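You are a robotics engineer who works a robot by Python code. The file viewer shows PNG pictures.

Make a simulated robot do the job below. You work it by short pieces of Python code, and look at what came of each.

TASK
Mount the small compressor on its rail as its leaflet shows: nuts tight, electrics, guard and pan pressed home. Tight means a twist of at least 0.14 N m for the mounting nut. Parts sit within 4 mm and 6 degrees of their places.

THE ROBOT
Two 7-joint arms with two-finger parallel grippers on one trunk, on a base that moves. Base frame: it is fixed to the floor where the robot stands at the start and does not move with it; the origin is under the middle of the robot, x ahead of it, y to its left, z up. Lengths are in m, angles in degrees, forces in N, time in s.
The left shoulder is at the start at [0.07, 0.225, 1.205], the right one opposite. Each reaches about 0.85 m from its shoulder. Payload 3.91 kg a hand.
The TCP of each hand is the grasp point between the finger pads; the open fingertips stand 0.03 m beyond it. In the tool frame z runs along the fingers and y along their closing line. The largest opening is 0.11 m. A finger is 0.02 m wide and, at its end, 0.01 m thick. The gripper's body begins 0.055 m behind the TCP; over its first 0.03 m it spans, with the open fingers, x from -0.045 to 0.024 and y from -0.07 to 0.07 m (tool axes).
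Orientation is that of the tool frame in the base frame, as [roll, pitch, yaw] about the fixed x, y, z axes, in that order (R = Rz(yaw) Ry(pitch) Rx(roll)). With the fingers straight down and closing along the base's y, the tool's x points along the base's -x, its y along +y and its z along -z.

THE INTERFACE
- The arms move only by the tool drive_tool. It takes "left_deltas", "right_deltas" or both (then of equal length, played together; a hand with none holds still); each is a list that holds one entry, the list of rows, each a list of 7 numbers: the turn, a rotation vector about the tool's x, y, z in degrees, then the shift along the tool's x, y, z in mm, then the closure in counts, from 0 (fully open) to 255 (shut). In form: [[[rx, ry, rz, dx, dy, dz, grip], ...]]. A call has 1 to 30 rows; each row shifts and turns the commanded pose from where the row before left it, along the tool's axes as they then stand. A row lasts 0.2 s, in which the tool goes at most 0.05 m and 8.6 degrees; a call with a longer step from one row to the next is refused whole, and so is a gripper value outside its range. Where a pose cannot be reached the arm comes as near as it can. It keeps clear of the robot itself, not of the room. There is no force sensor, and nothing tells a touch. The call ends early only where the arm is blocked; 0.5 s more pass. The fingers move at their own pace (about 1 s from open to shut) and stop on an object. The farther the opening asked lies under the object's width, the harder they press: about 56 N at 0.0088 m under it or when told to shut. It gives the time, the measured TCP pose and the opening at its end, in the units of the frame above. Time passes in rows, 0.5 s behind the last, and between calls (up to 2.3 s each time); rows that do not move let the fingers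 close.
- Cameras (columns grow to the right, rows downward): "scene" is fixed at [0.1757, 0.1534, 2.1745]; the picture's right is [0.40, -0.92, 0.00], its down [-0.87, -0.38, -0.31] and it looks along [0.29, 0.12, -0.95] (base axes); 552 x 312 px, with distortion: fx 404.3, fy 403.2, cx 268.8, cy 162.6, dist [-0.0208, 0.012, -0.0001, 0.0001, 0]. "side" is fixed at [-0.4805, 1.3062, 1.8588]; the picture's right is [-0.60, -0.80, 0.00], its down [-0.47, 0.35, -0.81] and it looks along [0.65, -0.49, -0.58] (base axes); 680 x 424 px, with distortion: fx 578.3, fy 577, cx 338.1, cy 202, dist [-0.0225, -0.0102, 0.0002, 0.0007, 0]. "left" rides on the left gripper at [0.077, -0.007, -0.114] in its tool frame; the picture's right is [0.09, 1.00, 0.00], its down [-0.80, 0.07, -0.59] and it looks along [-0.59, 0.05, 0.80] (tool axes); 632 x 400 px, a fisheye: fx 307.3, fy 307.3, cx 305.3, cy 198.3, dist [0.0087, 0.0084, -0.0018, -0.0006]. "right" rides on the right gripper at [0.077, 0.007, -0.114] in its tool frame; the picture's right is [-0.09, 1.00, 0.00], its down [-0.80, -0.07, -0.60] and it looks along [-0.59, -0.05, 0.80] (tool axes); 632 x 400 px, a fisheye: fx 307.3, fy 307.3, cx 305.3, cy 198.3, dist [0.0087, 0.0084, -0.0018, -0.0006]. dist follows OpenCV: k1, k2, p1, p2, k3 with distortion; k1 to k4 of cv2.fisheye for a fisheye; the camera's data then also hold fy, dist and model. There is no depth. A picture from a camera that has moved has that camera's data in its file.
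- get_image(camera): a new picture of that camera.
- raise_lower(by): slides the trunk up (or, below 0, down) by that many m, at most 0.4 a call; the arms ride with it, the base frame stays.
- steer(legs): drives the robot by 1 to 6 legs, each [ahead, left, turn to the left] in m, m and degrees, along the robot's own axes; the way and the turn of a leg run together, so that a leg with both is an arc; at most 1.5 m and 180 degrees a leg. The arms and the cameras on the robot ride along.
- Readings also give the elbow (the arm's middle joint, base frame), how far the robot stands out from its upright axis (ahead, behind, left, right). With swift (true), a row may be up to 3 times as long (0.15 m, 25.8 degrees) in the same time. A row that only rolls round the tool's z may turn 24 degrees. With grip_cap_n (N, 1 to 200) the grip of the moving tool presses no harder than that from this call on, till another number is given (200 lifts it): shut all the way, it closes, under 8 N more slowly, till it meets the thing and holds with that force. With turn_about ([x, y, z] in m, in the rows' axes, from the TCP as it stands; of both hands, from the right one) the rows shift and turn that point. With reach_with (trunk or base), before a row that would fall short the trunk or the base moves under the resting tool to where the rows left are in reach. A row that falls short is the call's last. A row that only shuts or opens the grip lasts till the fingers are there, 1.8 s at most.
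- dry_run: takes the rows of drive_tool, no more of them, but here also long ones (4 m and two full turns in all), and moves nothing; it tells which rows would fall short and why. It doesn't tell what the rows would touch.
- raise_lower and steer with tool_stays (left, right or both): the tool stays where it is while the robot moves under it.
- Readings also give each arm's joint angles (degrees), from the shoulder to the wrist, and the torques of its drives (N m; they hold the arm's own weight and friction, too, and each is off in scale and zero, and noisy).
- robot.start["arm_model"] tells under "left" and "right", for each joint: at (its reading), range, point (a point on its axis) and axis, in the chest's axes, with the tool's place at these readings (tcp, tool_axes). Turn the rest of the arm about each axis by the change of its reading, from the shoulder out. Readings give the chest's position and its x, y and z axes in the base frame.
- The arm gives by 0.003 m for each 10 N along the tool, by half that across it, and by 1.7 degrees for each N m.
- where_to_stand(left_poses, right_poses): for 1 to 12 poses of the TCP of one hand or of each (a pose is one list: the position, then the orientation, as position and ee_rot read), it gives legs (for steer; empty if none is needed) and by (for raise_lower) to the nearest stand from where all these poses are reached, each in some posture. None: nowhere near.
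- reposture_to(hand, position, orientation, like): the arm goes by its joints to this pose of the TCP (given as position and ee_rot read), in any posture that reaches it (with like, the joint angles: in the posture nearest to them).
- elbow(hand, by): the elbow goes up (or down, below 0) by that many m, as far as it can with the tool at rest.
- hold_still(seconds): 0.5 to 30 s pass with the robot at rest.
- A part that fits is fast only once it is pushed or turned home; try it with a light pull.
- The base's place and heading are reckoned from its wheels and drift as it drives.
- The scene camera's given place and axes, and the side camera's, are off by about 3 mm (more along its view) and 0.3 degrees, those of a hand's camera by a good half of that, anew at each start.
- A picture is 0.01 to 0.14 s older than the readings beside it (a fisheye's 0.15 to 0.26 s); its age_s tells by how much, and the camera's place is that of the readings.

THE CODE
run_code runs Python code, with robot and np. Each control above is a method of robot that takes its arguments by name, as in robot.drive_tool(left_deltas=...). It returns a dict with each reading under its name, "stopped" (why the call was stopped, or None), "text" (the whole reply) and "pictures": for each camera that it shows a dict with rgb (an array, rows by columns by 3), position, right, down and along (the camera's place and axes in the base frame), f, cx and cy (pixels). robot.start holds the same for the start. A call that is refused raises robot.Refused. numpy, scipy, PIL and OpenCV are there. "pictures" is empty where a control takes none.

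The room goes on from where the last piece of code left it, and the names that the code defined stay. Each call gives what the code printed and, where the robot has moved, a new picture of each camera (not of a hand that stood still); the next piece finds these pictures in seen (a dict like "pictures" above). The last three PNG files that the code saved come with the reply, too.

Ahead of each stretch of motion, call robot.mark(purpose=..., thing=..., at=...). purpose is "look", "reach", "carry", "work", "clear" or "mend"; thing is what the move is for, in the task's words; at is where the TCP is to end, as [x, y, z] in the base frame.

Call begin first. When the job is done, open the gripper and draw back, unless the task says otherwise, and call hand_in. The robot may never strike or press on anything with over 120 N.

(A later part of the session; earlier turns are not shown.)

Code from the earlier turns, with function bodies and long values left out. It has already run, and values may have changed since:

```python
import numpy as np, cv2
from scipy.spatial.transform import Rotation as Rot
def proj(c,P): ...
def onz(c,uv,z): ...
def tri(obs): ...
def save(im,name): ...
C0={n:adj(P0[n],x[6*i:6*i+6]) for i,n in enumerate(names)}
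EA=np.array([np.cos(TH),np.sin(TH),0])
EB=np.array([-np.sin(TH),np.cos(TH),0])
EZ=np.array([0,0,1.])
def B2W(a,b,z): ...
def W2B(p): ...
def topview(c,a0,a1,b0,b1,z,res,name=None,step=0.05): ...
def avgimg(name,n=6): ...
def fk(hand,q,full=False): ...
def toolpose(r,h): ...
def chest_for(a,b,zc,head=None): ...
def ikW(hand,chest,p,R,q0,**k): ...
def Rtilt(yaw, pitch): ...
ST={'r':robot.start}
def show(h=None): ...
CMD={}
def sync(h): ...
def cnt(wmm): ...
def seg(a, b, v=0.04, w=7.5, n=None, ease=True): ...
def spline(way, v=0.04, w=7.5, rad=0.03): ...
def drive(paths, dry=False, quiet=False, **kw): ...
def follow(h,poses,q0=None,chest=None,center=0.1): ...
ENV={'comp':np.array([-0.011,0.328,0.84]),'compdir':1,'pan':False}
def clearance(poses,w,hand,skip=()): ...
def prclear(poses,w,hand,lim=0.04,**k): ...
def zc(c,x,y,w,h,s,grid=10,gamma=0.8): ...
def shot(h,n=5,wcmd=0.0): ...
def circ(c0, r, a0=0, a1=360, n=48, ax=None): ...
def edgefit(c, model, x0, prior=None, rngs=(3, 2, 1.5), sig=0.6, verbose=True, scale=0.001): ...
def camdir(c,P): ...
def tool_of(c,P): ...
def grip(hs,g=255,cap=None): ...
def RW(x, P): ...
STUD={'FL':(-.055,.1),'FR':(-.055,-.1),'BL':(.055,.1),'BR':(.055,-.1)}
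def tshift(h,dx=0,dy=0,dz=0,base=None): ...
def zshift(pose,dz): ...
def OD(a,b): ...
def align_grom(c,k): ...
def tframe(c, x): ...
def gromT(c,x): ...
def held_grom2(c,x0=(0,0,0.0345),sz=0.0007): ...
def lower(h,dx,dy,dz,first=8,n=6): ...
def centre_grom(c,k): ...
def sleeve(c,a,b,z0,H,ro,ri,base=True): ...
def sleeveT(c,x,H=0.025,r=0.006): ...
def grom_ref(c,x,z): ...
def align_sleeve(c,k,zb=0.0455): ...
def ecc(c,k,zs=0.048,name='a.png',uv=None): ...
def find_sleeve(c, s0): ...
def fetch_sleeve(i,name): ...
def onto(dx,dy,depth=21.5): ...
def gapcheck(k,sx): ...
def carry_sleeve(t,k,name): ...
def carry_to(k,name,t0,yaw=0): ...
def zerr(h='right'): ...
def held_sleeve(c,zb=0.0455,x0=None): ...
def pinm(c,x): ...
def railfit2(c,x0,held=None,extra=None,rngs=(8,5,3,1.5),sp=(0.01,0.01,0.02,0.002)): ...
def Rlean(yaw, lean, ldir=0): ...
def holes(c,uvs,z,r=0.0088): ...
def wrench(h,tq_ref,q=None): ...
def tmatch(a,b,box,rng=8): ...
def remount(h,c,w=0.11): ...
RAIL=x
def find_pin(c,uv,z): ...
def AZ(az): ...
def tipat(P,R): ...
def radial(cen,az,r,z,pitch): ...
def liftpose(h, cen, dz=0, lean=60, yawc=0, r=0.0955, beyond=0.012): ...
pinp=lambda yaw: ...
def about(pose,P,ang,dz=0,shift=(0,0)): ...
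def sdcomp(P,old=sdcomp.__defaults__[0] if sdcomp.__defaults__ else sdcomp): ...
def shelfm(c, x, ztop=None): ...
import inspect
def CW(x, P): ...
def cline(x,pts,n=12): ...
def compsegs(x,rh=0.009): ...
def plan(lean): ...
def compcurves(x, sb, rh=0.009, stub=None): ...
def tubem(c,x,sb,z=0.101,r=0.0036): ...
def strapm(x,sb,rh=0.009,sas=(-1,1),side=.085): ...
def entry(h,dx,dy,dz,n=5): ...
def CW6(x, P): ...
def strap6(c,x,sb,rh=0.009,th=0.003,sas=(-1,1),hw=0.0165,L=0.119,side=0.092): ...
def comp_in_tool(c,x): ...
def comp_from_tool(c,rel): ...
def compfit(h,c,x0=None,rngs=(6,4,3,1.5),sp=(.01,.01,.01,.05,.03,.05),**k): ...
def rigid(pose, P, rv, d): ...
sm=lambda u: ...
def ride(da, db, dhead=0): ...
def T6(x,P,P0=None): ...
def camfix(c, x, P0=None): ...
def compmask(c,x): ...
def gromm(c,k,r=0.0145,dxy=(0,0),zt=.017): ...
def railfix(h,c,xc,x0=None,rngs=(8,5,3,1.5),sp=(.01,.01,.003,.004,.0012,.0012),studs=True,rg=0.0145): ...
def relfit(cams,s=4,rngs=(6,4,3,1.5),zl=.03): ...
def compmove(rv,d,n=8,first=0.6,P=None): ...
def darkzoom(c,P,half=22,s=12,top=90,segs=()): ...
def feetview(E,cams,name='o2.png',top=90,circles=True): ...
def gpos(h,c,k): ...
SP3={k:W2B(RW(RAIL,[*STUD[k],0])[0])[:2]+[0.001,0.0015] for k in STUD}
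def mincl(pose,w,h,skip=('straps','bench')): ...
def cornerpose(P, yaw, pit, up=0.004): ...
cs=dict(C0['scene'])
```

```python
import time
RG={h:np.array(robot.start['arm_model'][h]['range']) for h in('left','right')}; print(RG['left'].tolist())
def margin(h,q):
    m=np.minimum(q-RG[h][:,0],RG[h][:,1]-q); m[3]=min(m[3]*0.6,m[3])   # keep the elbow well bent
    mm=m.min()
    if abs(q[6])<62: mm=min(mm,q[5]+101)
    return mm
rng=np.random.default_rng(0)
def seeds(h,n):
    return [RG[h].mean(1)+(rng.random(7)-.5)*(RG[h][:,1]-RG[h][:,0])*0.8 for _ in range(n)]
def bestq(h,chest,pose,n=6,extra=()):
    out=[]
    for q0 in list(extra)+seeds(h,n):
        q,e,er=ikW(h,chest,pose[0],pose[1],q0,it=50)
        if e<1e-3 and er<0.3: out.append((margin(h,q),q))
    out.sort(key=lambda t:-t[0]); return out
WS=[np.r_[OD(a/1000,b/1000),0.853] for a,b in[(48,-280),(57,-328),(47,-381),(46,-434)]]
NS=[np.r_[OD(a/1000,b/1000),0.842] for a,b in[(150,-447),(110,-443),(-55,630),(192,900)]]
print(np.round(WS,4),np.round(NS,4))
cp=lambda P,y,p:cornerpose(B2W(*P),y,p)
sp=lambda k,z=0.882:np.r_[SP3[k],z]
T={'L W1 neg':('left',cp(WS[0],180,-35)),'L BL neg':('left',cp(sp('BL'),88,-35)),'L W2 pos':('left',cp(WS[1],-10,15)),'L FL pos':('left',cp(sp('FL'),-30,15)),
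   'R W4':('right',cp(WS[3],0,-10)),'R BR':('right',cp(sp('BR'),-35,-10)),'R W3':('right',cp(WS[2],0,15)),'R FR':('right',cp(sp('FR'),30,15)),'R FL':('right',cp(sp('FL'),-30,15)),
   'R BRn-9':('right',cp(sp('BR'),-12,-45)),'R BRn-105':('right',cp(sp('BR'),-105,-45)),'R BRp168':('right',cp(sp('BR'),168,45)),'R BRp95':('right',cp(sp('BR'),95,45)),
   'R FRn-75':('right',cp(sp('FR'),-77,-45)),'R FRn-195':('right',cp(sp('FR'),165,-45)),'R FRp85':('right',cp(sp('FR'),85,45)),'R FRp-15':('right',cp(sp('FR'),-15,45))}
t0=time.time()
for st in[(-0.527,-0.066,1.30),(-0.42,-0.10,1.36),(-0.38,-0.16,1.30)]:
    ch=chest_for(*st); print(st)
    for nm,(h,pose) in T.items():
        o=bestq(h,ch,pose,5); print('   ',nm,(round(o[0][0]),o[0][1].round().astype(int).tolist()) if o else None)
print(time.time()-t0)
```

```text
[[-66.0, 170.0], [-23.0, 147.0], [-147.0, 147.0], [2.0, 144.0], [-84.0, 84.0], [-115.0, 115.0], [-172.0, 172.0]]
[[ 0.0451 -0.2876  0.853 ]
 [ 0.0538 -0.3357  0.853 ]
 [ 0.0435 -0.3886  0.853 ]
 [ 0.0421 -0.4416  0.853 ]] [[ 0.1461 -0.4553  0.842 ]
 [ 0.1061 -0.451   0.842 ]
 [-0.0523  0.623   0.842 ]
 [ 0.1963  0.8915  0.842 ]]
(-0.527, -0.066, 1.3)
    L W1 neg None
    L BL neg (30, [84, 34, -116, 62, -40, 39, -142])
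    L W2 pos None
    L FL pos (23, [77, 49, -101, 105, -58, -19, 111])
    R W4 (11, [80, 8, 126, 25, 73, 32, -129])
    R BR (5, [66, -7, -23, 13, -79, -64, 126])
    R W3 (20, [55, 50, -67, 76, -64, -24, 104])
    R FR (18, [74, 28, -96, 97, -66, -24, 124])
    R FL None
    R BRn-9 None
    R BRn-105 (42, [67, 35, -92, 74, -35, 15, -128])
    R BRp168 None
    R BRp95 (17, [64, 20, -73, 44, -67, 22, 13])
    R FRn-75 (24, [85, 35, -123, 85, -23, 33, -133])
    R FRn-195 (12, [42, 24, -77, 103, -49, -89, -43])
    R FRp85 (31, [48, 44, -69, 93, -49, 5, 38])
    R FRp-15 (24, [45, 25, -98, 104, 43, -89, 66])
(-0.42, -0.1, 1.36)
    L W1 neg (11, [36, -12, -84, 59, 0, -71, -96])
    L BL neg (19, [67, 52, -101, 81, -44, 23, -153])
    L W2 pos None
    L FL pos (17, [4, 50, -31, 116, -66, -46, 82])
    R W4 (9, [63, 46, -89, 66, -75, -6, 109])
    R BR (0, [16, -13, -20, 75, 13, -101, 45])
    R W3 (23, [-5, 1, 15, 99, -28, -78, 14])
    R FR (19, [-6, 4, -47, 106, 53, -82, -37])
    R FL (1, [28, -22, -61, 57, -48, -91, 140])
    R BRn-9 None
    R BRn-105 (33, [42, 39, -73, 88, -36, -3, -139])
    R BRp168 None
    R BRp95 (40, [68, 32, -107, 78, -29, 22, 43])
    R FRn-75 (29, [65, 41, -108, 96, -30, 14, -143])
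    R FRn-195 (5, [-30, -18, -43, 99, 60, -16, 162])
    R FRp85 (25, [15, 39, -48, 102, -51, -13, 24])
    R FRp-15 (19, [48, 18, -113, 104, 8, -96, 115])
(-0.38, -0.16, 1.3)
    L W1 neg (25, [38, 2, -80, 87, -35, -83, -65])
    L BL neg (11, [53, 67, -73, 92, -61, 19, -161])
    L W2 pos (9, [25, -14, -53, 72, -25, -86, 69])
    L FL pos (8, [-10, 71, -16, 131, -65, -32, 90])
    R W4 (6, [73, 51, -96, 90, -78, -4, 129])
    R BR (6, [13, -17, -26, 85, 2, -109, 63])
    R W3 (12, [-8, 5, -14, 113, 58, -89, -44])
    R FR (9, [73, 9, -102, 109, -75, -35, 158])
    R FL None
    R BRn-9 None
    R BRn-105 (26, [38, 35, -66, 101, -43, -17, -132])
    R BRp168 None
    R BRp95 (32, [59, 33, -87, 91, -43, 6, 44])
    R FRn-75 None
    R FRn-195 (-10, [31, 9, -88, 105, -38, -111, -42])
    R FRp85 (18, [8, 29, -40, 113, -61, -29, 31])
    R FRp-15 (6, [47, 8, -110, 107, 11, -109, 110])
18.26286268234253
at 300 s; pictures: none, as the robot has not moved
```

```python
AM={h:{k:np.array(v,float) for k,v in robot.start['arm_model'][h].items() if k!='slides'} for h in('left','right')}
def rodb(a,t):
    K=np.zeros((len(a),3,3)); K[:,0,1]=-a[:,2];K[:,0,2]=a[:,1];K[:,1,0]=a[:,2];K[:,1,2]=-a[:,0];K[:,2,0]=-a[:,1];K[:,2,1]=a[:,0]
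    return np.eye(3)+np.sin(t)[:,None,None]*K+(1-np.cos(t))[:,None,None]*(K@K)
def fkb(h,Q):
    m=AM[h]; n=len(Q); R=np.tile(np.eye(3),(n,1,1)); t=np.zeros((n,3)); P=np.zeros((n,7,3)); A=np.zeros((n,7,3))
    for i in range(7):
        a=R@(m['axis'][i]/np.linalg.norm(m['axis'][i])); p=R@m['point'][i]+t; P[:,i]=p; A[:,i]=a
        Ri=rodb(a,np.radians(Q[:,i]-m['at'][i])); R=Ri@R; t=np.einsum('nij,nj->ni',Ri,t-p)+p
    return R@m['tcp']+t,R@m['tool_axes'].T,P,A
def ikb(h,pc,Rc,Q,it=40,cen=0.0):
    Q=Q.copy(); lo,hi=RG[h].T; mid=(lo+hi)/2; half=(hi-lo)/2
    for k in range(it):
        p,R,P,A=fkb(h,Q); e=np.c_[pc-p,0.25*Rot.from_matrix(Rc@R.transpose(0,2,1)).as_rotvec()]
        J=np.concatenate([np.cross(A,p[:,None]-P),0.25*A],2).transpose(0,2,1)
        lam=1e-3 if k<it-6 else 1e-6
        Ji=J.transpose(0,2,1)@np.linalg.inv(J@J.transpose(0,2,1)+lam*np.eye(6))
        dq=np.degrees(np.einsum('nij,nj->ni',Ji,e))
        if cen and k<it-6:
            u=(Q-mid)/half; g=-cen*u**5*30; dq+=g-np.einsum('nij,nj->ni',Ji@J,g)
        s=np.maximum(1,np.abs(dq).max(1)/25)[:,None]; Q=np.clip(Q+dq/s,lo,hi)
    p,R,P,A=fkb(h,Q); return Q,np.linalg.norm(pc-p,axis=1),np.degrees(Rot.from_matrix(Rc@R.transpose(0,2,1)).magnitude()),P
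def marg(h,Q):
    m=np.minimum(Q-RG[h][:,0],RG[h][:,1]-Q); m[:,3]=np.minimum(m[:,3],(Q[:,3]-20)*0.6); mm=m.min(1)
    return np.where(np.abs(Q[:,6])<62,np.minimum(mm,Q[:,5]+103),mm)
def sols(h,ch,pose,n=150,cen=0.5):
    Q=RG[h].mean(1)+(rng.random((n,7))-.5)*(RG[h][:,1]-RG[h][:,0])*0.95
    Q,e,er,P=ikb(h,ch[1].T@(pose[0]-ch[0]),ch[1].T@pose[1],Q,cen=cen); ok=(e<1e-3)&(er<.3); Q=Q[ok]; P=P[ok]
    el=np.array([W2B(ch[0]+ch[1]@p) for p in P[:,3]]).reshape(-1,3); m=marg(h,Q) if len(Q) else np.zeros(0); i=np.argsort(-m); return Q[i],m[i],el[i]
q=np.array([ST['r']['right_joint angles']]); print(fkb('right',q)[0],fk('right',q[0])[0],np.abs(fkb('right',q)[1][0]-fk('right',q[0])[1]).max())
t0=time.time()
STS=[(-0.47,-0.10,1.25),(-0.47,-0.16,1.30),(-0.42,-0.10,1.30),(-0.42,-0.16,1.36),(-0.37,-0.10,1.30),(-0.37,-0.10,1.42),(-0.37,-0.18,1.36)]
print(' '*12,STS)
for nm,(h,pose) in T.items():
    row=[]
    for st in STS:
        Q,m,el=sols(h,chest_for(*st),pose,80); row.append('%4d'%m[0] if len(m) else '   -')
    print('%-12s'%nm,' '.join(row))
print(time.time()-t0)
```

```text
[[ 0.52545292 -0.03386514 -0.46096083]] [ 0.52545292 -0.03386514 -0.46096083] 2.6645352591003757e-15
             [(-0.47, -0.1, 1.25), (-0.47, -0.16, 1.3), (-0.42, -0.1, 1.3), (-0.42, -0.16, 1.36), (-0.37, -0.1, 1.3), (-0.37, -0.1, 1.42), (-0.37, -0.18, 1.36)]
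L W1 neg       11   22   14   23   16    9   29
L BL neg       28   23   27   21   26   24   16
L W2 pos        -    3    -    7    0    -   14
L FL pos       19   27   18   27   11   29   22
R W4            7    9   10   13   10   26   15
R BR           12   10   14   13   18   11   16
R W3           20   25   24   30   29   45   33
R FR           14   18   14   29   10   40   30
R FL            0    -    4    -    6    5    -
R BRn-9         -    -   -9    -    0    0    -
R BRn-105      44   39   45   39   37   41   44
R BRp168        -    -   -8    -    0   -7   -6
R BRp95        36   30   39   32   46   33   38
R FRn-75       39   39   36   35   30   25   36
R FRn-195      12   16   12   17    8   19   12
R FRp85        33   43   32   43   24   44   38
R FRp-15       12   16   12   17   10   20   12
19.554020166397095
at 300 s; pictures: none, as the robot has not moved
```

```python
print({k:v for k,v in ST['r'].items() if 'out' in k or 'robot' in k})
sc=C0['scene']; sd=C0['side']
for z in(0.0,0.1,0.2):
    print(z,[(W2B(onz(sc,uv,z))[:2]*1000).round().tolist() for uv in[(391,256),(400,222),(478,230),(472,271),(374,238)]])
print('base',[(W2B(onz(sd,uv,z))[:2]*1000).round().tolist() for uv,z in[((473,345),.3),((545,311),.3),((628,370),.3),((490,410),.2)]])
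print('leg',(W2B(onz(sd,(460,298),0))*1000).round(), 'box side',[(W2B(onz(sd,uv,0))[:2]*1000).round().tolist() for uv in[(482,290),(450,275),(525,245)]])
STS=[(-0.37,-0.18,1.44),(-0.37,-0.18,1.40),(-0.40,-0.18,1.36),(-0.40,-0.14,1.36),(-0.40,-0.14,1.40)]
print(' '*12,STS)
for nm,(h,pose) in T.items():
    row=[]
    for st in STS:
        Q,m,el=sols(h,chest_for(*st),pose,80); row.append('%4d'%m[0] if len(m) else '   -')
    print('%-12s'%nm,' '.join(row))
```

```text
{"left joints allow a turn about the tool's z of": [210.0, -230.0], "right joints allow a turn about the tool's z of": [270.0, -260.0], 'robot x, y, heading': [0.0912, -0.0451, 19.9], 'stands out': [0.564, 0.265, 0.485, 0.309]}
0.0 [[-140.0, -540.0], [45.0, -593.0], [30.0, -1015.0], [-190.0, -963.0], [-51.0, -451.0]]
0.1 [[-151.0, -511.0], [25.0, -562.0], [10.0, -964.0], [-199.0, -914.0], [-66.0, -426.0]]
0.2 [[-163.0, -481.0], [5.0, -530.0], [-9.0, -913.0], [-208.0, -866.0], [-82.0, -401.0]]
base [[-286.0, 45.0], [-444.0, -249.0], [-757.0, -138.0], [-419.0, 182.0]]
leg [ -69. -434.    0.] box side [[-132.0, -536.0], [31.0, -546.0], [-190.0, -953.0]]
             [(-0.37, -0.18, 1.44), (-0.37, -0.18, 1.4), (-0.4, -0.18, 1.36), (-0.4, -0.14, 1.36), (-0.4, -0.14, 1.4)]
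L W1 neg       24   27   28   20   18
L BL neg       17   14   16   23   20
L W2 pos       11   14   12    5    3
L FL pos       35   28   25   24   30
R W4           18   18   16   14   16
R BR           13   14   13   14   12
R W3           44   40   29   32   41
R FR           37   35   29   29   38
R FL            -    -    -    -    -
R BRn-9         -    -    -    -    -
R BRn-105      35   40   41   43   38
R BRp168        -    -    -    -    -
R BRp95        28   33   34   35   31
R FRn-75       30   32   36   33   31
R FRn-195      21   17   15   15   20
R FRp85        43   45   42   40   46
R FRp-15       21   17   15   15   20
at 300 s; pictures: none, as the robot has not moved
```

```python
CH1=chest_for(-0.37,-0.18,1.44)
def lst(h,pose,ch,name,n=200,mmin=3,k=6):
    Q,m,el=sols(h,ch,pose,n,cen=0); ok=m>mmin; Q,m,el=Q[ok],m[ok],el[ok]; print(name,len(Q))
    keep=[]
    for i in range(len(Q)):
        if all(np.abs(Q[i]-Q[j]).max()>22 for j in keep): keep.append(i)
    for i in keep[:k]: print('     m%3d'%m[i],Q[i].round().astype(int).tolist(),'elbow',(el[i]*1000).round().astype(int).tolist())
for nm,P,y,p in[('W4',WS[3],0,-20),('W4',WS[3],180,-20),('W4',WS[3],0,20),('BR',sp('BR'),-60,-20),('BR',sp('BR'),-78,-30),('BR',sp('BR'),140,20),('BR',sp('BR'),125,30),('FR',sp('FR'),35,20),('FR',sp('FR'),-145,-20),('FR',sp('FR'),-120,-25)]:
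    lst('right',cp(P,y,p),CH1,f'R {nm} {y} {p}')
for nm,P,y,p in[('W1',WS[0],180,-35),('W2',WS[1],180,-25),('BL',sp('BL'),88,-35),('FL',sp('FL'),160,-25)]:
    lst('left',cp(P,y,p),CH1,f'L {nm} {y} {p}')
```

```text
R W4 0 -20 38
     m 22 [69, 27, -122, 59, -61, 15, 126] elbow [-51, -528, 1331]
     m  9 [20, 1, -11, 52, 75, -98, -67] elbow [-181, -409, 1165]
     m  8 [56, 30, -92, 52, -75, -4, 112] elbow [-80, -537, 1287]
     m  7 [75, -16, 136, 63, 50, 24, -143] elbow [-24, -339, 1351]
     m  6 [21, 5, 16, 51, -78, -97, 63] elbow [-178, -436, 1168]
     m  3 [9, 2, 3, 70, -1, -99, -3] elbow [-236, -418, 1147]
R W4 180 -20 65
     m 45 [47, 56, -100, 96, -23, -35, -70] elbow [-172, -645, 1313]
     m 45 [28, 57, -75, 96, -26, -38, -82] elbow [-213, -646, 1282]
     m 45 [-12, 33, -17, 95, -27, -51, -126] elbow [-336, -564, 1186]
     m 45 [7, 51, -48, 95, -28, -43, -97] elbow [-264, -630, 1243]
     m 23 [-17, 18, -4, 96, -21, -55, -148] elbow [-366, -498, 1160]
     m 21 [66, 51, -126, 96, -19, -32, -57] elbow [-122, -629, 1349]
R W4 0 20 65
     m 45 [-16, 23, -8, 96, -23, -54, 39] elbow [-358, -520, 1167]
     m 45 [45, 57, -97, 96, -24, -35, 108] elbow [-176, -646, 1310]
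     m 45 [28, 57, -75, 96, -26, -38, 98] elbow [-213, -646, 1282]
     m 45 [10, 52, -52, 95, -28, -42, 86] elbow [-255, -635, 1250]
     m 45 [-7, 40, -26, 95, -28, -48, 66] elbow [-312, -594, 1205]
     m 31 [-18, 9, 2, 96, -15, -57, 17] elbow [-375, -453, 1152]
R BR -60 -20 36
     m 21 [71, -1, -122, 59, -42, 15, -143] elbow [-24, -384, 1332]
     m 16 [28, -7, -29, 49, -68, -60, 153] elbow [-148, -361, 1187]
     m 10 [59, 2, -98, 54, -57, 0, -162] elbow [-46, -399, 1284]
     m  8 [17, -15, -12, 57, -50, -78, 126] elbow [-198, -327, 1170]
     m  4 [12, -19, -10, 62, -28, -83, 103] elbow [-225, -308, 1167]
R BR -78 -30 37
     m 28 [64, 11, -113, 67, -34, 8, -136] elbow [-38, -445, 1304]
     m 18 [51, 13, -88, 63, -49, -3, -153] elbow [-71, -454, 1254]
     m 15 [17, -7, -16, 59, -63, -58, 154] elbow [-197, -364, 1162]
     m 10 [76, 4, -136, 70, -15, 15, -115] elbow [-15, -412, 1354]
     m  4 [9, -18, -1, 64, -47, -74, 127] elbow [-237, -313, 1162]
     m  3 [39, 10, -65, 60, -59, -18, -169] elbow [-110, -443, 1213]
R BR 140 20 66
     m 15 [68, -8, -119, 46, -53, 21, 11] elbow [-34, -349, 1320]
     m 10 [59, -7, -96, 38, -66, 3, -7] elbow [-51, -351, 1286]
     m 10 [32, -12, -22, 38, -67, -68, -52] elbow [-130, -334, 1205]
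     m  7 [51, -8, -71, 32, -73, -20, -22] elbow [-71, -349, 1258]
     m  5 [21, -18, -10, 50, -43, -85, -81] elbow [-182, -311, 1182]
     m  3 [78, -12, -144, 55, -28, 33, 35] elbow [-23, -330, 1364]
R BR 125 30 65
     m 20 [70, -1, -126, 54, -35, 29, 31] elbow [-25, -387, 1327]
     m 16 [60, 1, -103, 47, -55, 16, 11] elbow [-44, -393, 1288]
     m 12 [52, 0, -80, 40, -66, 0, -5] elbow [-65, -387, 1258]
     m 10 [29, -12, -9, 39, -68, -67, -47] elbow [-145, -340, 1193]
     m  9 [45, -2, -58, 36, -72, -19, -17] elbow [-85, -377, 1236]
     m  8 [37, -6, -32, 34, -73, -44, -31] elbow [-111, -363, 1213]
R FR 35 20 89
     m 41 [23, 18, -79, 94, -26, -63, 72] elbow [-186, -482, 1173]
     m 39 [36, 17, -92, 93, -37, -58, 94] elbow [-131, -475, 1203]
     m 36 [11, 17, -70, 95, -11, -66, 47] elbow [-240, -476, 1154]
     m 35 [1, 13, -63, 95, 7, -66, 22] elbow [-288, -456, 1144]
     m 33 [54, 10, -111, 92, -42, -48, 120] elbow [-65, -442, 1259]
     m 29 [-7, 7, -57, 94, 21, -65, 0] elbow [-327, -426, 1141]
R FR -145 -20 78
     m 41 [23, 18, -79, 94, -26, -63, -108] elbow [-186, -482, 1173]
     m 39 [11, 17, -70, 95, -11, -66, -132] elbow [-239, -476, 1154]
     m 39 [37, 17, -93, 93, -37, -58, -84] elbow [-127, -473, 1206]
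     m 32 [55, 10, -112, 92, -42, -48, -59] elbow [-63, -440, 1262]
     m 18 [-17, -5, -47, 93, 36, -59, 152] elbow [-376, -368, 1151]
     m 16 [71, -3, -130, 92, -39, -37, -36] elbow [-25, -378, 1331]
R FR -120 -25 52
     m 45 [27, 24, -82, 96, -29, -48, -126] elbow [-170, -509, 1191]
     m 41 [48, 21, -106, 96, -28, -41, -103] elbow [-92, -494, 1245]
     m 23 [10, 21, -63, 96, -25, -53, -148] elbow [-245, -495, 1159]
     m 19 [-21, -4, -34, 97, 3, -59, 146] elbow [-393, -377, 1155]
     m 17 [69, 8, -130, 96, -22, -33, -77] elbow [-29, -435, 1321]
     m  4 [-28, -19, -26, 96, 17, -57, 116] elbow [-420, -302, 1184]
L W1 180 -35 55
     m 24 [32, 2, -95, 68, 7, -66, -91] elbow [-145, 32, 1185]
     m 22 [41, 0, -103, 67, -15, -65, -63] elbow [-109, 22, 1212]
     m 22 [21, -1, -85, 65, 29, -61, -121] elbow [-192, 19, 1162]
     m 17 [49, -5, -111, 65, -31, -61, -40] elbow [-84, -2, 1240]
     m 16 [11, -6, -72, 62, 42, -52, -146] elbow [-239, -8, 1152]
     m  9 [57, -14, -125, 62, -44, -51, -16] elbow [-67, -43, 1276]
L W2 180 -25 57
     m 13 [31, -9, -81, 54, -10, -64, -89] elbow [-150, -25, 1191]
     m 12 [24, -11, -75, 54, 8, -64, -112] elbow [-180, -31, 1177]
     m 11 [39, -11, -89, 51, -28, -59, -66] elbow [-121, -34, 1214]
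     m  7 [17, -15, -67, 52, 26, -60, -135] elbow [-210, -52, 1171]
     m  6 [49, -17, -105, 47, -43, -48, -40] elbow [-95, -61, 1251]
L BL 88 -35 34
     m 19 [71, 52, -128, 74, -20, 33, -150] elbow [-122, 271, 1366]
     m 10 [26, -12, 71, 65, -60, -104, 91] elbow [-168, 2, 1175]
     m  8 [72, 5, 138, 59, 76, -3, -76] elbow [-24, 84, 1336]
     m  8 [22, -15, 62, 72, -33, -102, 69] elbow [-184, -15, 1171]
     m  7 [21, 41, -29, 59, -76, -4, 164] elbow [-203, 235, 1232]
     m  6 [56, 55, -101, 71, -38, 28, -165] elbow [-150, 279, 1333]
L FL 160 -25 40
     m 32 [-32, 57, -19, 112, -17, -32, -129] elbow [-377, 291, 1287]
     m 31 [-17, 69, -41, 112, -10, -30, -118] elbow [-324, 318, 1320]
     m 31 [3, 73, -64, 112, -5, -29, -112] elbow [-290, 326, 1338]
     m 31 [23, 75, -87, 112, -2, -29, -108] elbow [-264, 327, 1351]
     m 31 [43, 74, -111, 112, 1, -29, -103] elbow [-239, 326, 1362]
     m 19 [-39, 28, 4, 111, -31, -38, -153] elbow [-452, 187, 1223]
at 300 s; pictures: none, as the robot has not moved
```

```python
DA,DB=0.160,-0.114
def unride(p): return (p[0]-EA*DA-EB*DB,p[1])
hovL=cp(WS[0]+[0,0,0.050],180,-35); hovR=cp([0.045,-0.53,0.92],180,-25)
L0=(toolpose(ST['r'],'left')[0],CMD['left'][1]); R0=(toolpose(ST['r'],'right')[0],CMD['right'][1])
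Rm=lambda A,B,t:A@Rot.from_rotvec(Rot.from_matrix(A.T@B).as_rotvec()*t).as_matrix()
wl=[L0,tshift('left',dz=-52,base=L0),(B2W(-0.145,0.02,1.035),Rm(L0[1],hovL[1],0.4)),(B2W(-0.15,-0.11,0.99),Rm(L0[1],hovL[1],0.8)),unride(hovL)]
wr=[R0,tshift('right',dz=-52,base=R0),(B2W(-0.12,-0.22,1.02),Rm(R0[1],hovR[1],0.3)),unride(hovR)]
pl=spline(wl,v=0.03,w=6.5,rad=0.03); pr=spline(wr,v=0.035,w=7,rad=0.03); n=max(len(pl),len(pr)); print(len(pl),len(pr))
pl=pl+[pl[-1]]*(n-len(pl)); pr=pr+[pr[-1]]*(n-len(pr))
prclear(pl[2:],0.03,'left'); prclear(pr[2:],0.03,'right')
prclear([(pl[-1][0]+(EA*DA+EB*DB)*t,pl[-1][1]) for t in np.linspace(0,1,8)],0.04,'left'); prclear([(pr[-1][0]+(EA*DA+EB*DB)*t,pr[-1][1]) for t in np.linspace(0,1,8)],0.04,'right')
g=[cnt(22)]*2+[cnt(22)]*4+list(np.round(np.linspace(cnt(22),cnt(38),n-4)))
paths={'left':([L0,L0]+pl,g),'right':([R0,R0]+pr,g)}; paths['left'][1][0]=255
r=drive(paths,dry=True); print(r['text'])
for h in paths: print(np.round(follow(h,paths[h][0])[3::3],0))
print([round(np.linalg.norm(a[0]-b[0])*1000) for a,b in zip(pl,pr)])
```

```text
18 17
clear left {'shell': (16, 'tip', 0), 'tubes': (24, 'tip', 0)}
clear right {'shell': (35, 'tip', 0), 'tubes': (30, 'tip', 0)}
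clear left {}
clear right {}
dry: every row is in reach
every row is in reach
[[  23.   45.  -77.  101.   34.  -46.  -37.    0.    0.]
 [  24.   48.  -84.  113.   43.  -52.  -56.    0.    0.]
 [  27.   44.  -94.  119.   53.  -60.  -82.    0.    0.]
 [  32.   32.  -98.  112.   52.  -69.  -98.    0.    0.]
 [  32.   19.  -96.  100.   38.  -75. -105.    0.    0.]
 [  29.    6.  -89.   79.   22.  -72. -110.    0.    0.]]
[[  78.   11. -131.   95.  -30.  -69.   69.    0.    0.]
 [  93.   15. -147.  114.  -19.  -67.   60.   27.    3.]
 [  84.   50. -147.  120.   18.  -53.  -19.    0.    0.]
 [  84.   62. -143.  116.    5.  -39.  -37.    0.    0.]
 [  83.   68. -138.  110.   -7.  -30.  -55.    0.    0.]
 [  79.   70. -132.  105.  -14.  -26.  -70.    0.    0.]]
[187, 190, 202, 220, 237, 254, 267, 275, 278, 276, 273, 270, 267, 265, 262, 258, 248, 243]
at 302 s; pictures: scene, side
```

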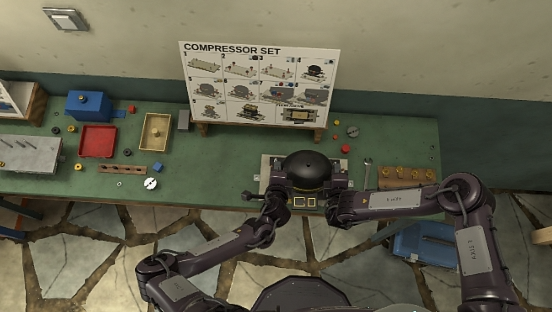

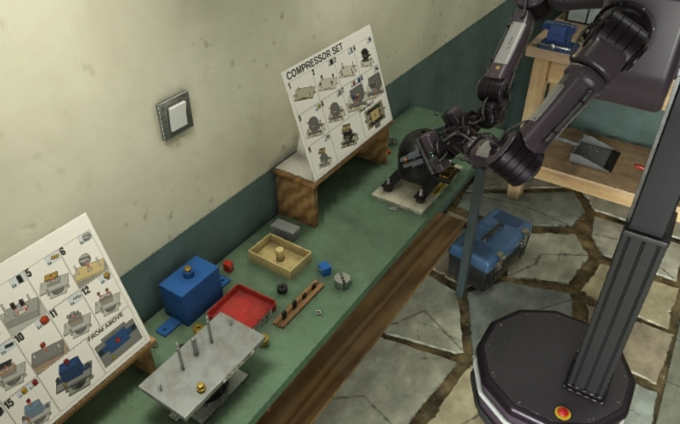

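```python
robot.mark(purpose='clear',thing='compressor',at=pl[2][0].round(4).tolist())
k=5
drive({h:(paths[h][0],paths[h][1]) for h in paths}); show(); print(W2B(ST['r']['right_elbow']),W2B(ST['r']['left_elbow']),ST['r']['stands out'])
```

```text
left abz [-135.7 -171.4  911.3] err [-10.3   2.3 -18. ] [ 1.48 -1.06  1.81] w 38.4 q [28, 4, -90, 75, 19, -72, -110] tq [8.91, -5.58, 4.69, 7.41, 0.62, 0.11, -0.07]
right abz [-127.3 -422.1  955.5] err [-5.4 -6.1  8.1] [-2.32 -0.96 -1.52] w 38.5 q [77, 73, -128, 108, -19, -30, -72] tq [10.55, 1.55, 8.76, 2.53, 0.57, -0.15, 0.11]
left abz [-135.7 -171.4  911.3] rot [177.8 -33.9   2.7] w 38.4 q [28.3, 3.9, -90.4, 75.4, 19.4, -72.1, -109.7] tq [8.91, -5.58, 4.69, 7.41, 0.62, 0.11, -0.07]
right abz [-127.3 -422.1  955.5] rot [-178.4  -24.    -3. ] w 38.5 q [76.8, 73.1, -127.5, 107.9, -19.0, -29.6, -71.9] tq [10.55, 1.55, 8.76, 2.53, 0.57, -0.15, 0.11]
t 307.9 chest [-534.  -71. 1439.] head [0.0911, -0.0452, 19.9]
[-0.37051136 -0.57637599  1.4049    ] [-0.3268684   0.15818512  1.1752    ] [0.453, 0.265, 0.286, 0.583]
at 308 s; pictures: scene, right, left, side
```

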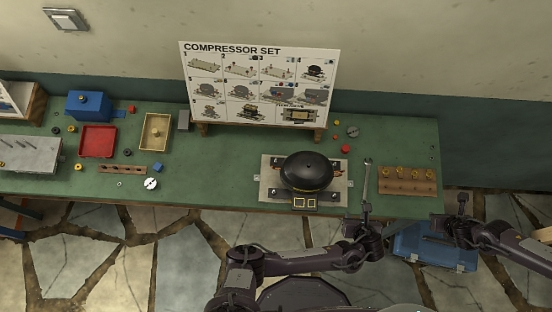

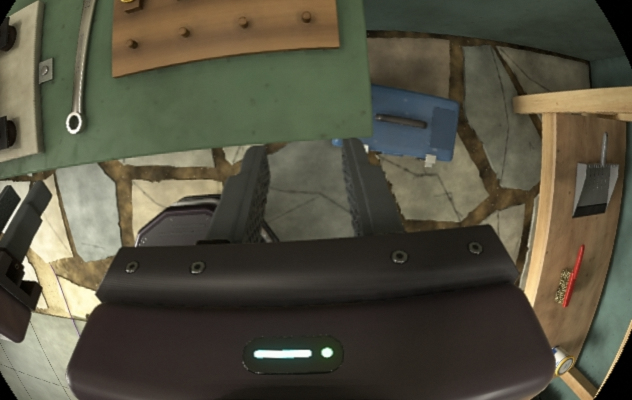

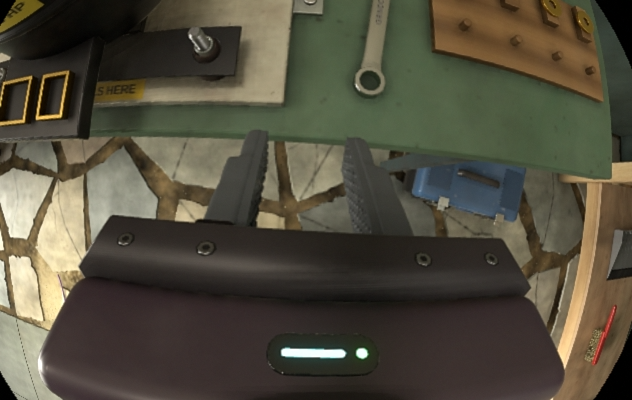

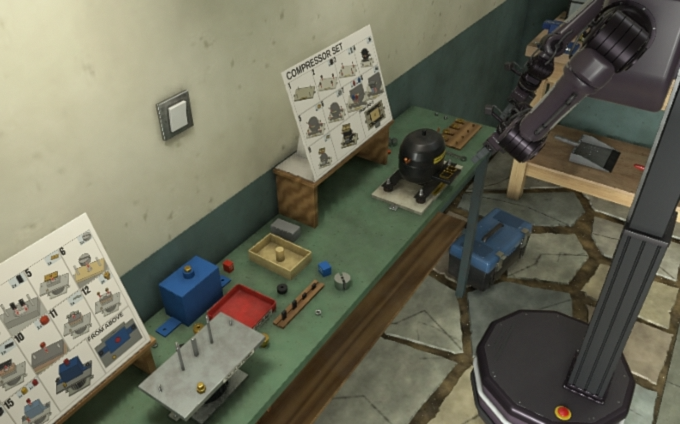

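```python
sync('left'); sync('right')
for h in CMD: prclear([(CMD[h][0]+(EA*DA+EB*DB)*t,CMD[h][1]) for t in np.linspace(0,1,8)],0.04,h)
robot.mark(purpose='reach',thing='washer',at=cp(WS[0],180,-35)[0].round(4).tolist())
r=ride(DA,DB); sync('left'); sync('right'); show()
```

```text
clear left {'bench': (40, 'tip', 1)}
clear right {}
left abz [  25.7 -285.2  910.6] rot [177.7 -33.8   2.7] w 38.4 q [28.2, 3.9, -90.5, 75.5, 19.5, -72.1, -109.6] tq [9.08, -5.51, 4.41, 7.45, 0.81, -0.05, 0.02]
right abz [  33.6 -537.6  955.9] rot [-178.5  -24.    -2.9] w 38.5 q [76.8, 73.0, -127.5, 108.0, -19.0, -29.7, -71.9] tq [10.87, 2.45, 8.04, 2.78, 0.69, -0.11, 0.11]
t 310.2 chest [-373. -186. 1440.] head [0.2771, -0.1003, 19.7]
at 310 s; pictures: scene, right, left, side
```

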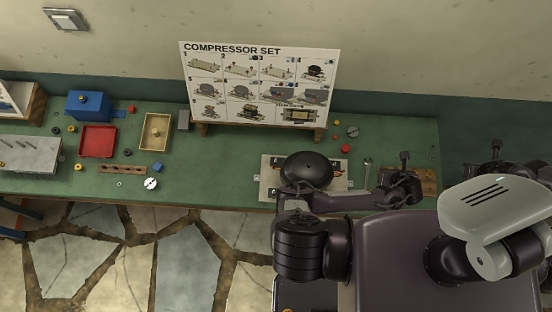

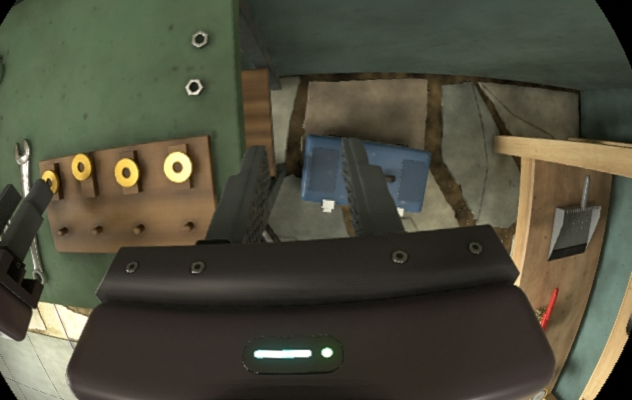

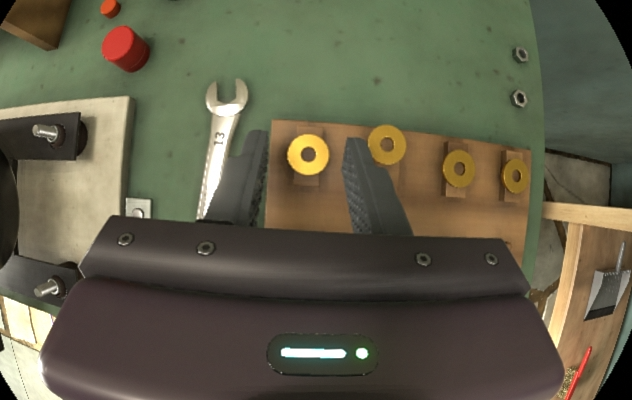

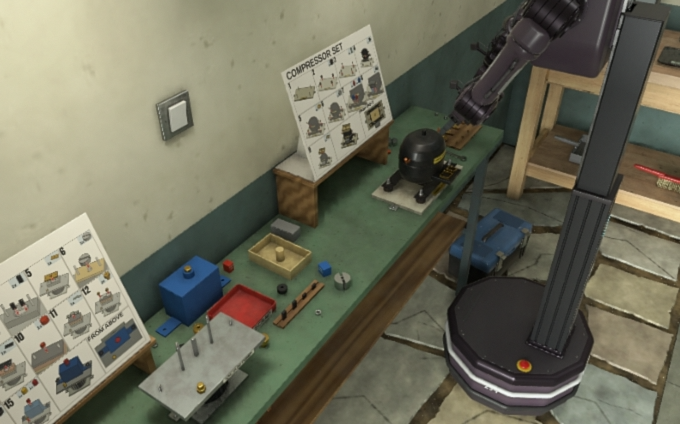

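```python
cl=shot('left',n=8); cr=shot('right',n=8)
uvL=[(308,155),(386,145),(459,168),(515,175),(520,55),(519,99)]; uvR=[(52,182),(81,166),(127,173),(178,166),(200,39),(194,88)]
def washm(c,x,ro=None,ri=None,th=0.002):
    P=B2W(*x[:3]); d=camdir(c,P)
    return [circ(P,ro,d+100,d+260,14),circ(P-EZ*th*0.5,ro,d-80,d+80,14),circ(P,ri,d-80,d+80,8),circ(P-EZ*th*.5,ri,d+100,d+260,8)]
Wc=[]
for i in range(4):
    z=0.854; o=[]
    for c,uv in((cl,uvL[i]),(cr,uvR[i])):
        if c is cr and i==0: continue
        p=W2B(onz(c,uv,z)); y=edgefit(c,lambda y:washm(c,[y[0],y[1],z],y[2],y[3]),[p[0],p[1],.013,.0045],rngs=(3,2,1.5),verbose=False)
        o.append((c,proj(c,B2W(y[0],y[1],z))[0])); print(i,c['hand'],(y*1000).round(2))
    if len(o)==2:
        t=tri(o); print('  tri',(W2B(t[0] if isinstance(t,tuple) else t)*1000).round(2),t[1] if isinstance(t,tuple) else '')
for i in(4,5):
    t=tri([(cl,uvL[i]),(cr,uvR[i])]); print('nut',(W2B(t[0] if isinstance(t,tuple) else t)*1000).round(2))
save(np.vstack([zc(cl,270,110,270,100,5),zc(cr,30,120,270,100,5)]),'o.png')
save(np.hstack([zc(cl,495,35,50,80,10),zc(cr,172,25,50,80,10)]),'o2.png')
```

```text
0 left [  43.66 -286.26   12.62    4.77]
1 left [  53.65 -335.92   12.64    4.83]
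1 right [  52.83 -329.84   12.28    4.87]
  tri [  52.9  -334.45  859.24] [[-0.0, -0.1], [0.0, 0.1]]
2 left [  42.53 -388.94   12.55    4.83]
2 right [  41.8  -382.48   12.39    4.8 ]
  tri [  42.1  -385.95  859.3 ] [[-0.0, -0.1], [0.0, 0.1]]
3 left [  41.9  -440.46   12.51    4.8 ]
3 right [  41.28 -433.57   12.51    4.66]
  tri [  41.54 -435.94  859.4 ] [[-0.0, -0.2], [0.0, 0.2]]
nut [ 146.39 -458.89  843.64]
nut [ 104.63 -451.79  844.88]
at 310 s; pictures: o.png, o2.png
```

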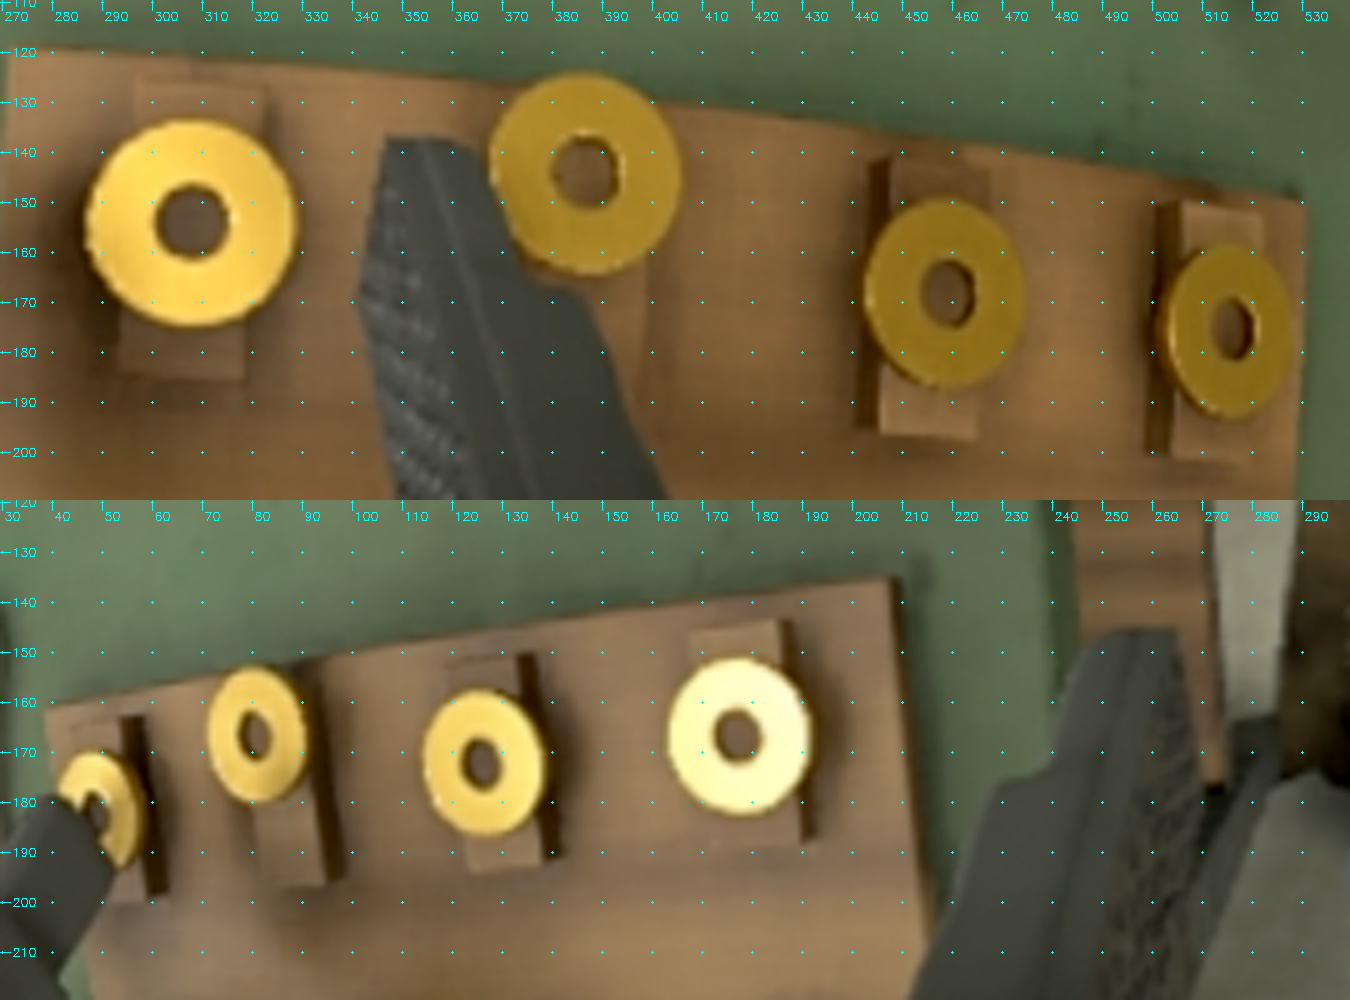

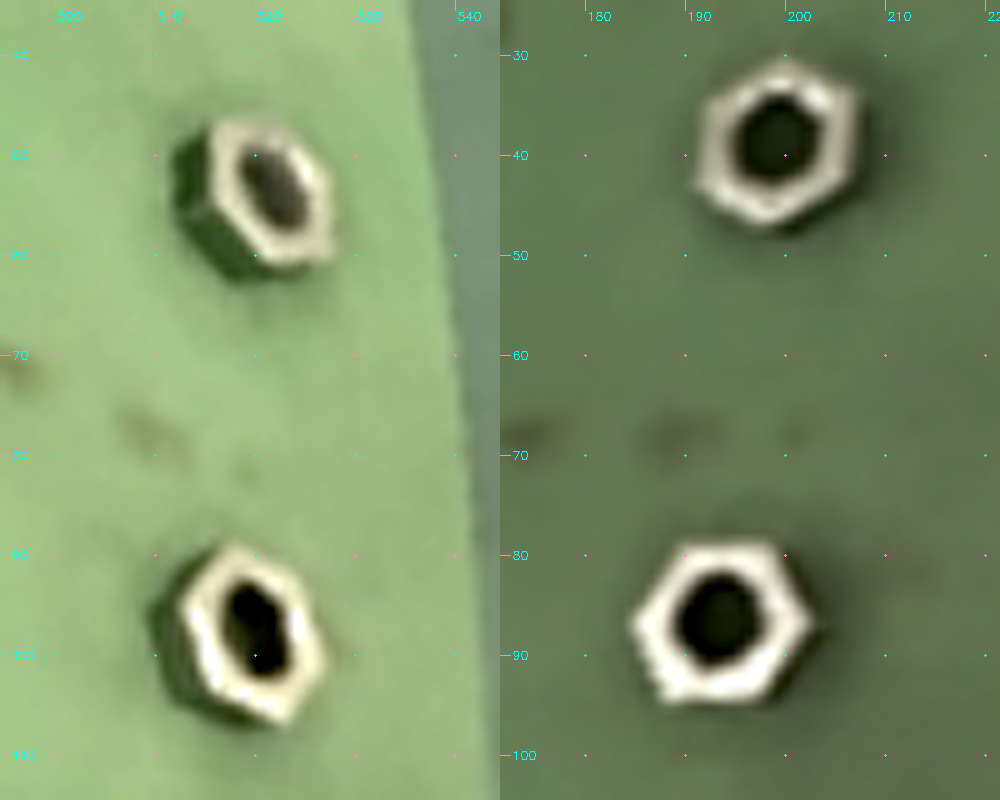

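```python
ZW=0.8593
def findwash(c,uv,z=ZW,ro=None):
    p=W2B(onz(c,uv,z)); y=edgefit(c,lambda y:washm(c,[y[0],y[1],z],y[2],y[3]),[p[0],p[1],.0122,.0046],rngs=(3,2,1.5),verbose=False); print('washer',(y*1000).round(2)); return y
y=findwash(cl,uvL[0]); WS[0]=np.array([y[0],y[1],ZW-0.001])
for i in(1,2,3):
    y=findwash(cl if i==1 else cr,(uvL if i==1 else uvR)[i]); WS[i]=np.array([y[0],y[1],ZW-0.001])
g=cp(WS[0],180,-35); ps=spline([CMD['left'],zshift(g,16),g],v=0.008,w=3,rad=0.005); ps=[seg(CMD['left'],zshift(g,18),n=2,ease=False)[0],zshift(g,18)]+seg(zshift(g,18),g,n=4)
robot.mark(purpose='reach',thing='washer',at=g[0].round(4).tolist())
drive({'left':(ps,cnt(34))})
c=shot('left'); y=findwash(c,proj(c,B2W(*WS[0]))[0]); print('in tool',(tool_of(c,B2W(y[0],y[1],ZW-0.001))*1000).round(2),'aim',(g[1].T@(B2W(*WS[0])-g[0])*1000).round(2))
save(zc(c,240,90,140,120,6),'o.png')
```

```text
washer [  43.12 -286.17   12.27    4.63]
washer [  52.84 -334.44   12.28    4.7 ]
washer [  42.17 -385.93   12.11    4.7 ]
washer [  41.67 -435.88   12.23    4.57]
left abz [  32.2 -287.1  885.2] err [-0.4 -0.9  0.6] [ 0.12 -0.   -0.03] w 33.8 q [27, 2, -91, 69, 20, -66, -107] tq [8.52, -6.42, 4.21, 7.35, 0.78, 0.07, -0.03]
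washer [  42.98 -287.5    12.11    4.53]
in tool [-6.3   0.23 27.97] aim [-6.51  0.   27.56]
at 312 s; pictures: scene, left, side, o.png
```

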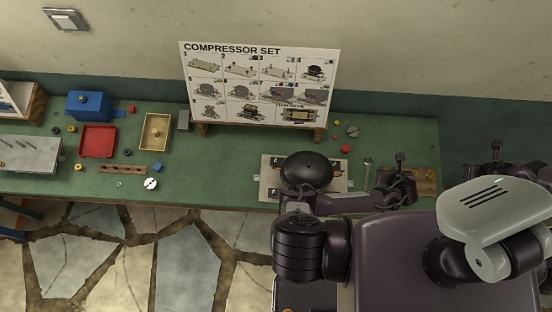

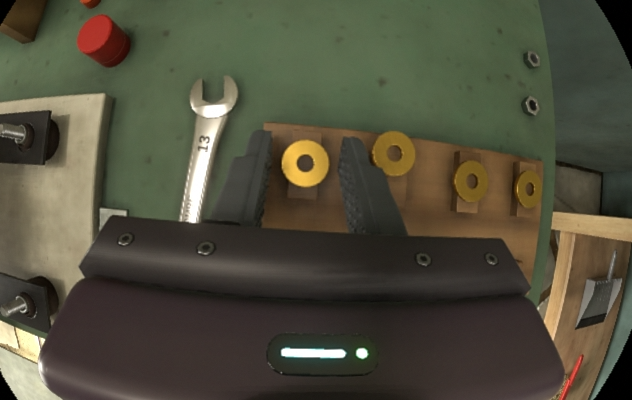

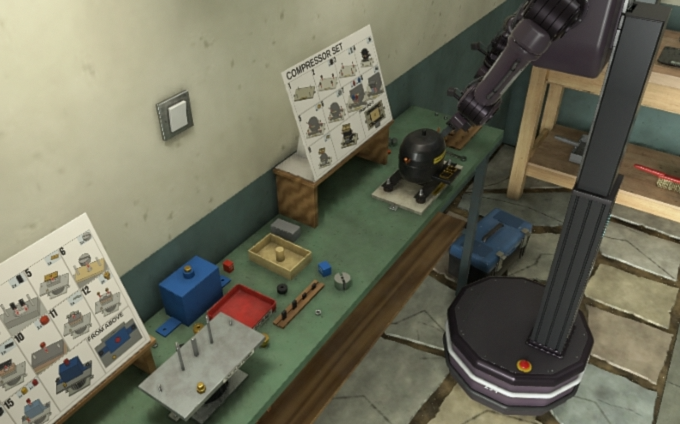

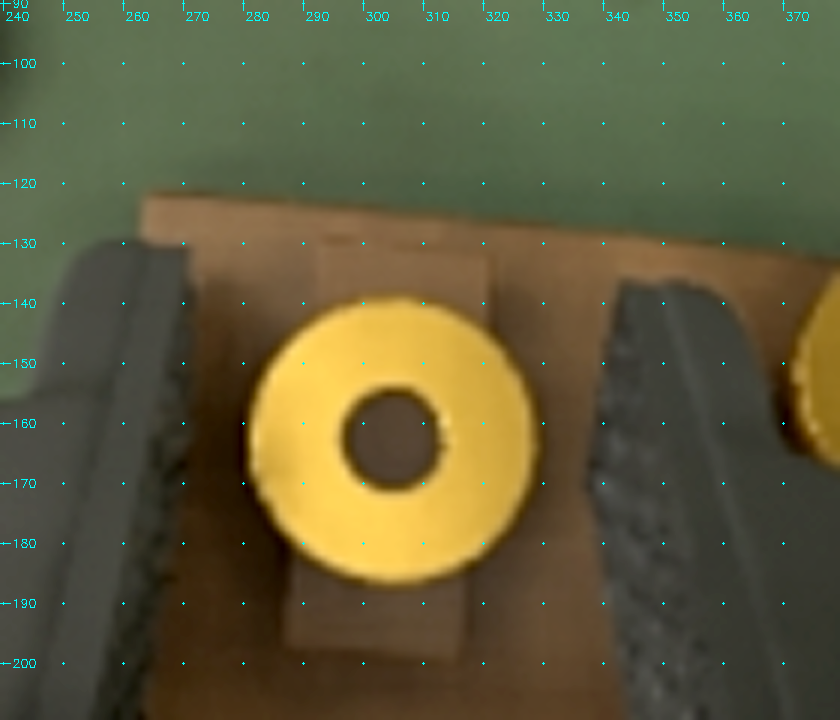

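```python
drive({'left':([zshift(CMD['left'],-1.0)],None)})
grip(['left'],255,cap=14)
c=shot('left'); y=findwash(c,(305,162)); WT={'left':tool_of(c,B2W(y[0],y[1],ZW-0.001))}; WN={'left':c['tool'][1].T@EZ}; print('in tool',(WT['left']*1000).round(2),WN)
save(zc(c,240,90,140,120,6),'o.png')
def holdpose(h,P,yaw,pit):
    R=Rtilt(yaw,pit); return (B2W(*P)-R@WT[h],R)
tg=holdpose('left',np.r_[SP3['BL'],0.892+0.016],88,-35)
way=[CMD['left'],zshift(CMD['left'],60),holdpose('left',[-0.10,-0.20,0.98],175,-35),holdpose('left',[-0.135,0.0,1.00],150,-35),holdpose('left',[-0.05,0.15,0.97],115,-35),holdpose('left',[0.045,0.135,0.94],92,-35),tg]
pl=spline(way,v=0.04,w=7,rad=0.04); print(len(pl)); prclear(pl,0.024,'left')
r=drive({'left':(pl,None)},dry=True); print(r['text']); print(np.round(follow('left',pl)[1::2],0))
```

```text
left abz [  32.6 -286.   884.6] err [-0.   0.2  1. ] [ 0.12 -0.   -0.03] w 33.8 q [27, 2, -91, 69, 20, -66, -107] tq [8.52, -6.44, 3.84, 6.79, 0.8, 0.12, -0.01]
left abz [  31.7 -285.4  884.1] err [-1.   0.8  0.5] [ 0.04  0.3  -0.2 ] w 24.3 q [27, 2, -91, 69, 20, -66, -107] tq [7.94, -4.79, 4.0, 6.11, 0.62, -0.12, -0.05]
washer [  43.   -285.59   12.22    4.64]
in tool [-5.45 -0.03 28.  ] {'left': array([ 0.57818155,  0.00166545, -0.81590644])}
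23
clear left {'bench': (23, 'tip', 0), 'stand': (11, 'body', 22), 'leaflet': (19, 'body', 22), 'shell': (16, 'tip', 22), 'tubes': (12, 'body', 22), 'straps': (33, 'tip', 22)}
dry: left hand would fall short: row 11, 12, 13, 14, 15, 16, 17, 18, 19, 20, 21, 22, 23 (row 11: joint 3 at its end (1 is at the shoulder); short by 0.039 m and 5.0 degrees; another posture of the arm reaches the last pose; with reach_with the robot looks for a place from which the rows are in reach)
left hand would fall short: row 11, 12, 13, 14, 15, 16, 17, 18, 19, 20, 21, 22, 23 (row 11: joint 3 at its end (1 is at the shoulder); short by 0.039 m and 5.0 degrees; another posture of the arm reaches the last pose; with reach_with the robot looks for a place from which the rows are in reach)
[[  29.    5.  -90.   78.   19.  -71. -108.    0.    0.]
 [  33.   14.  -97.   95.   24.  -80. -107.    0.    0.]
 [  43.   20. -115.  111.   30.  -87. -100.    0.    0.]
 [  59.   25. -134.  125.   31.  -86.  -90.    0.    0.]
 [  95.    9. -147.  142.   17.  -76.  -46.  154.   21.]
 [ 168.  -23. -147.  144.  -19.  -96.  121.  483.  106.]
 [  94.  -21. -147.  144.  -84. -115.   87.  309.   54.]
 [ 100.  -23. -147.  144.  -84. -115.  117.  380.   78.]
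 [ 103.  -23. -147.  135.  -84. -115.  143.  443.  106.]
 [ 101.  -23. -147.  119.  -84. -115.  160.  478.  130.]
 [  91.  -23. -147.  102.  -84. -115.  167.  474.  145.]]
at 313 s; pictures: scene, left, side, o.png
```

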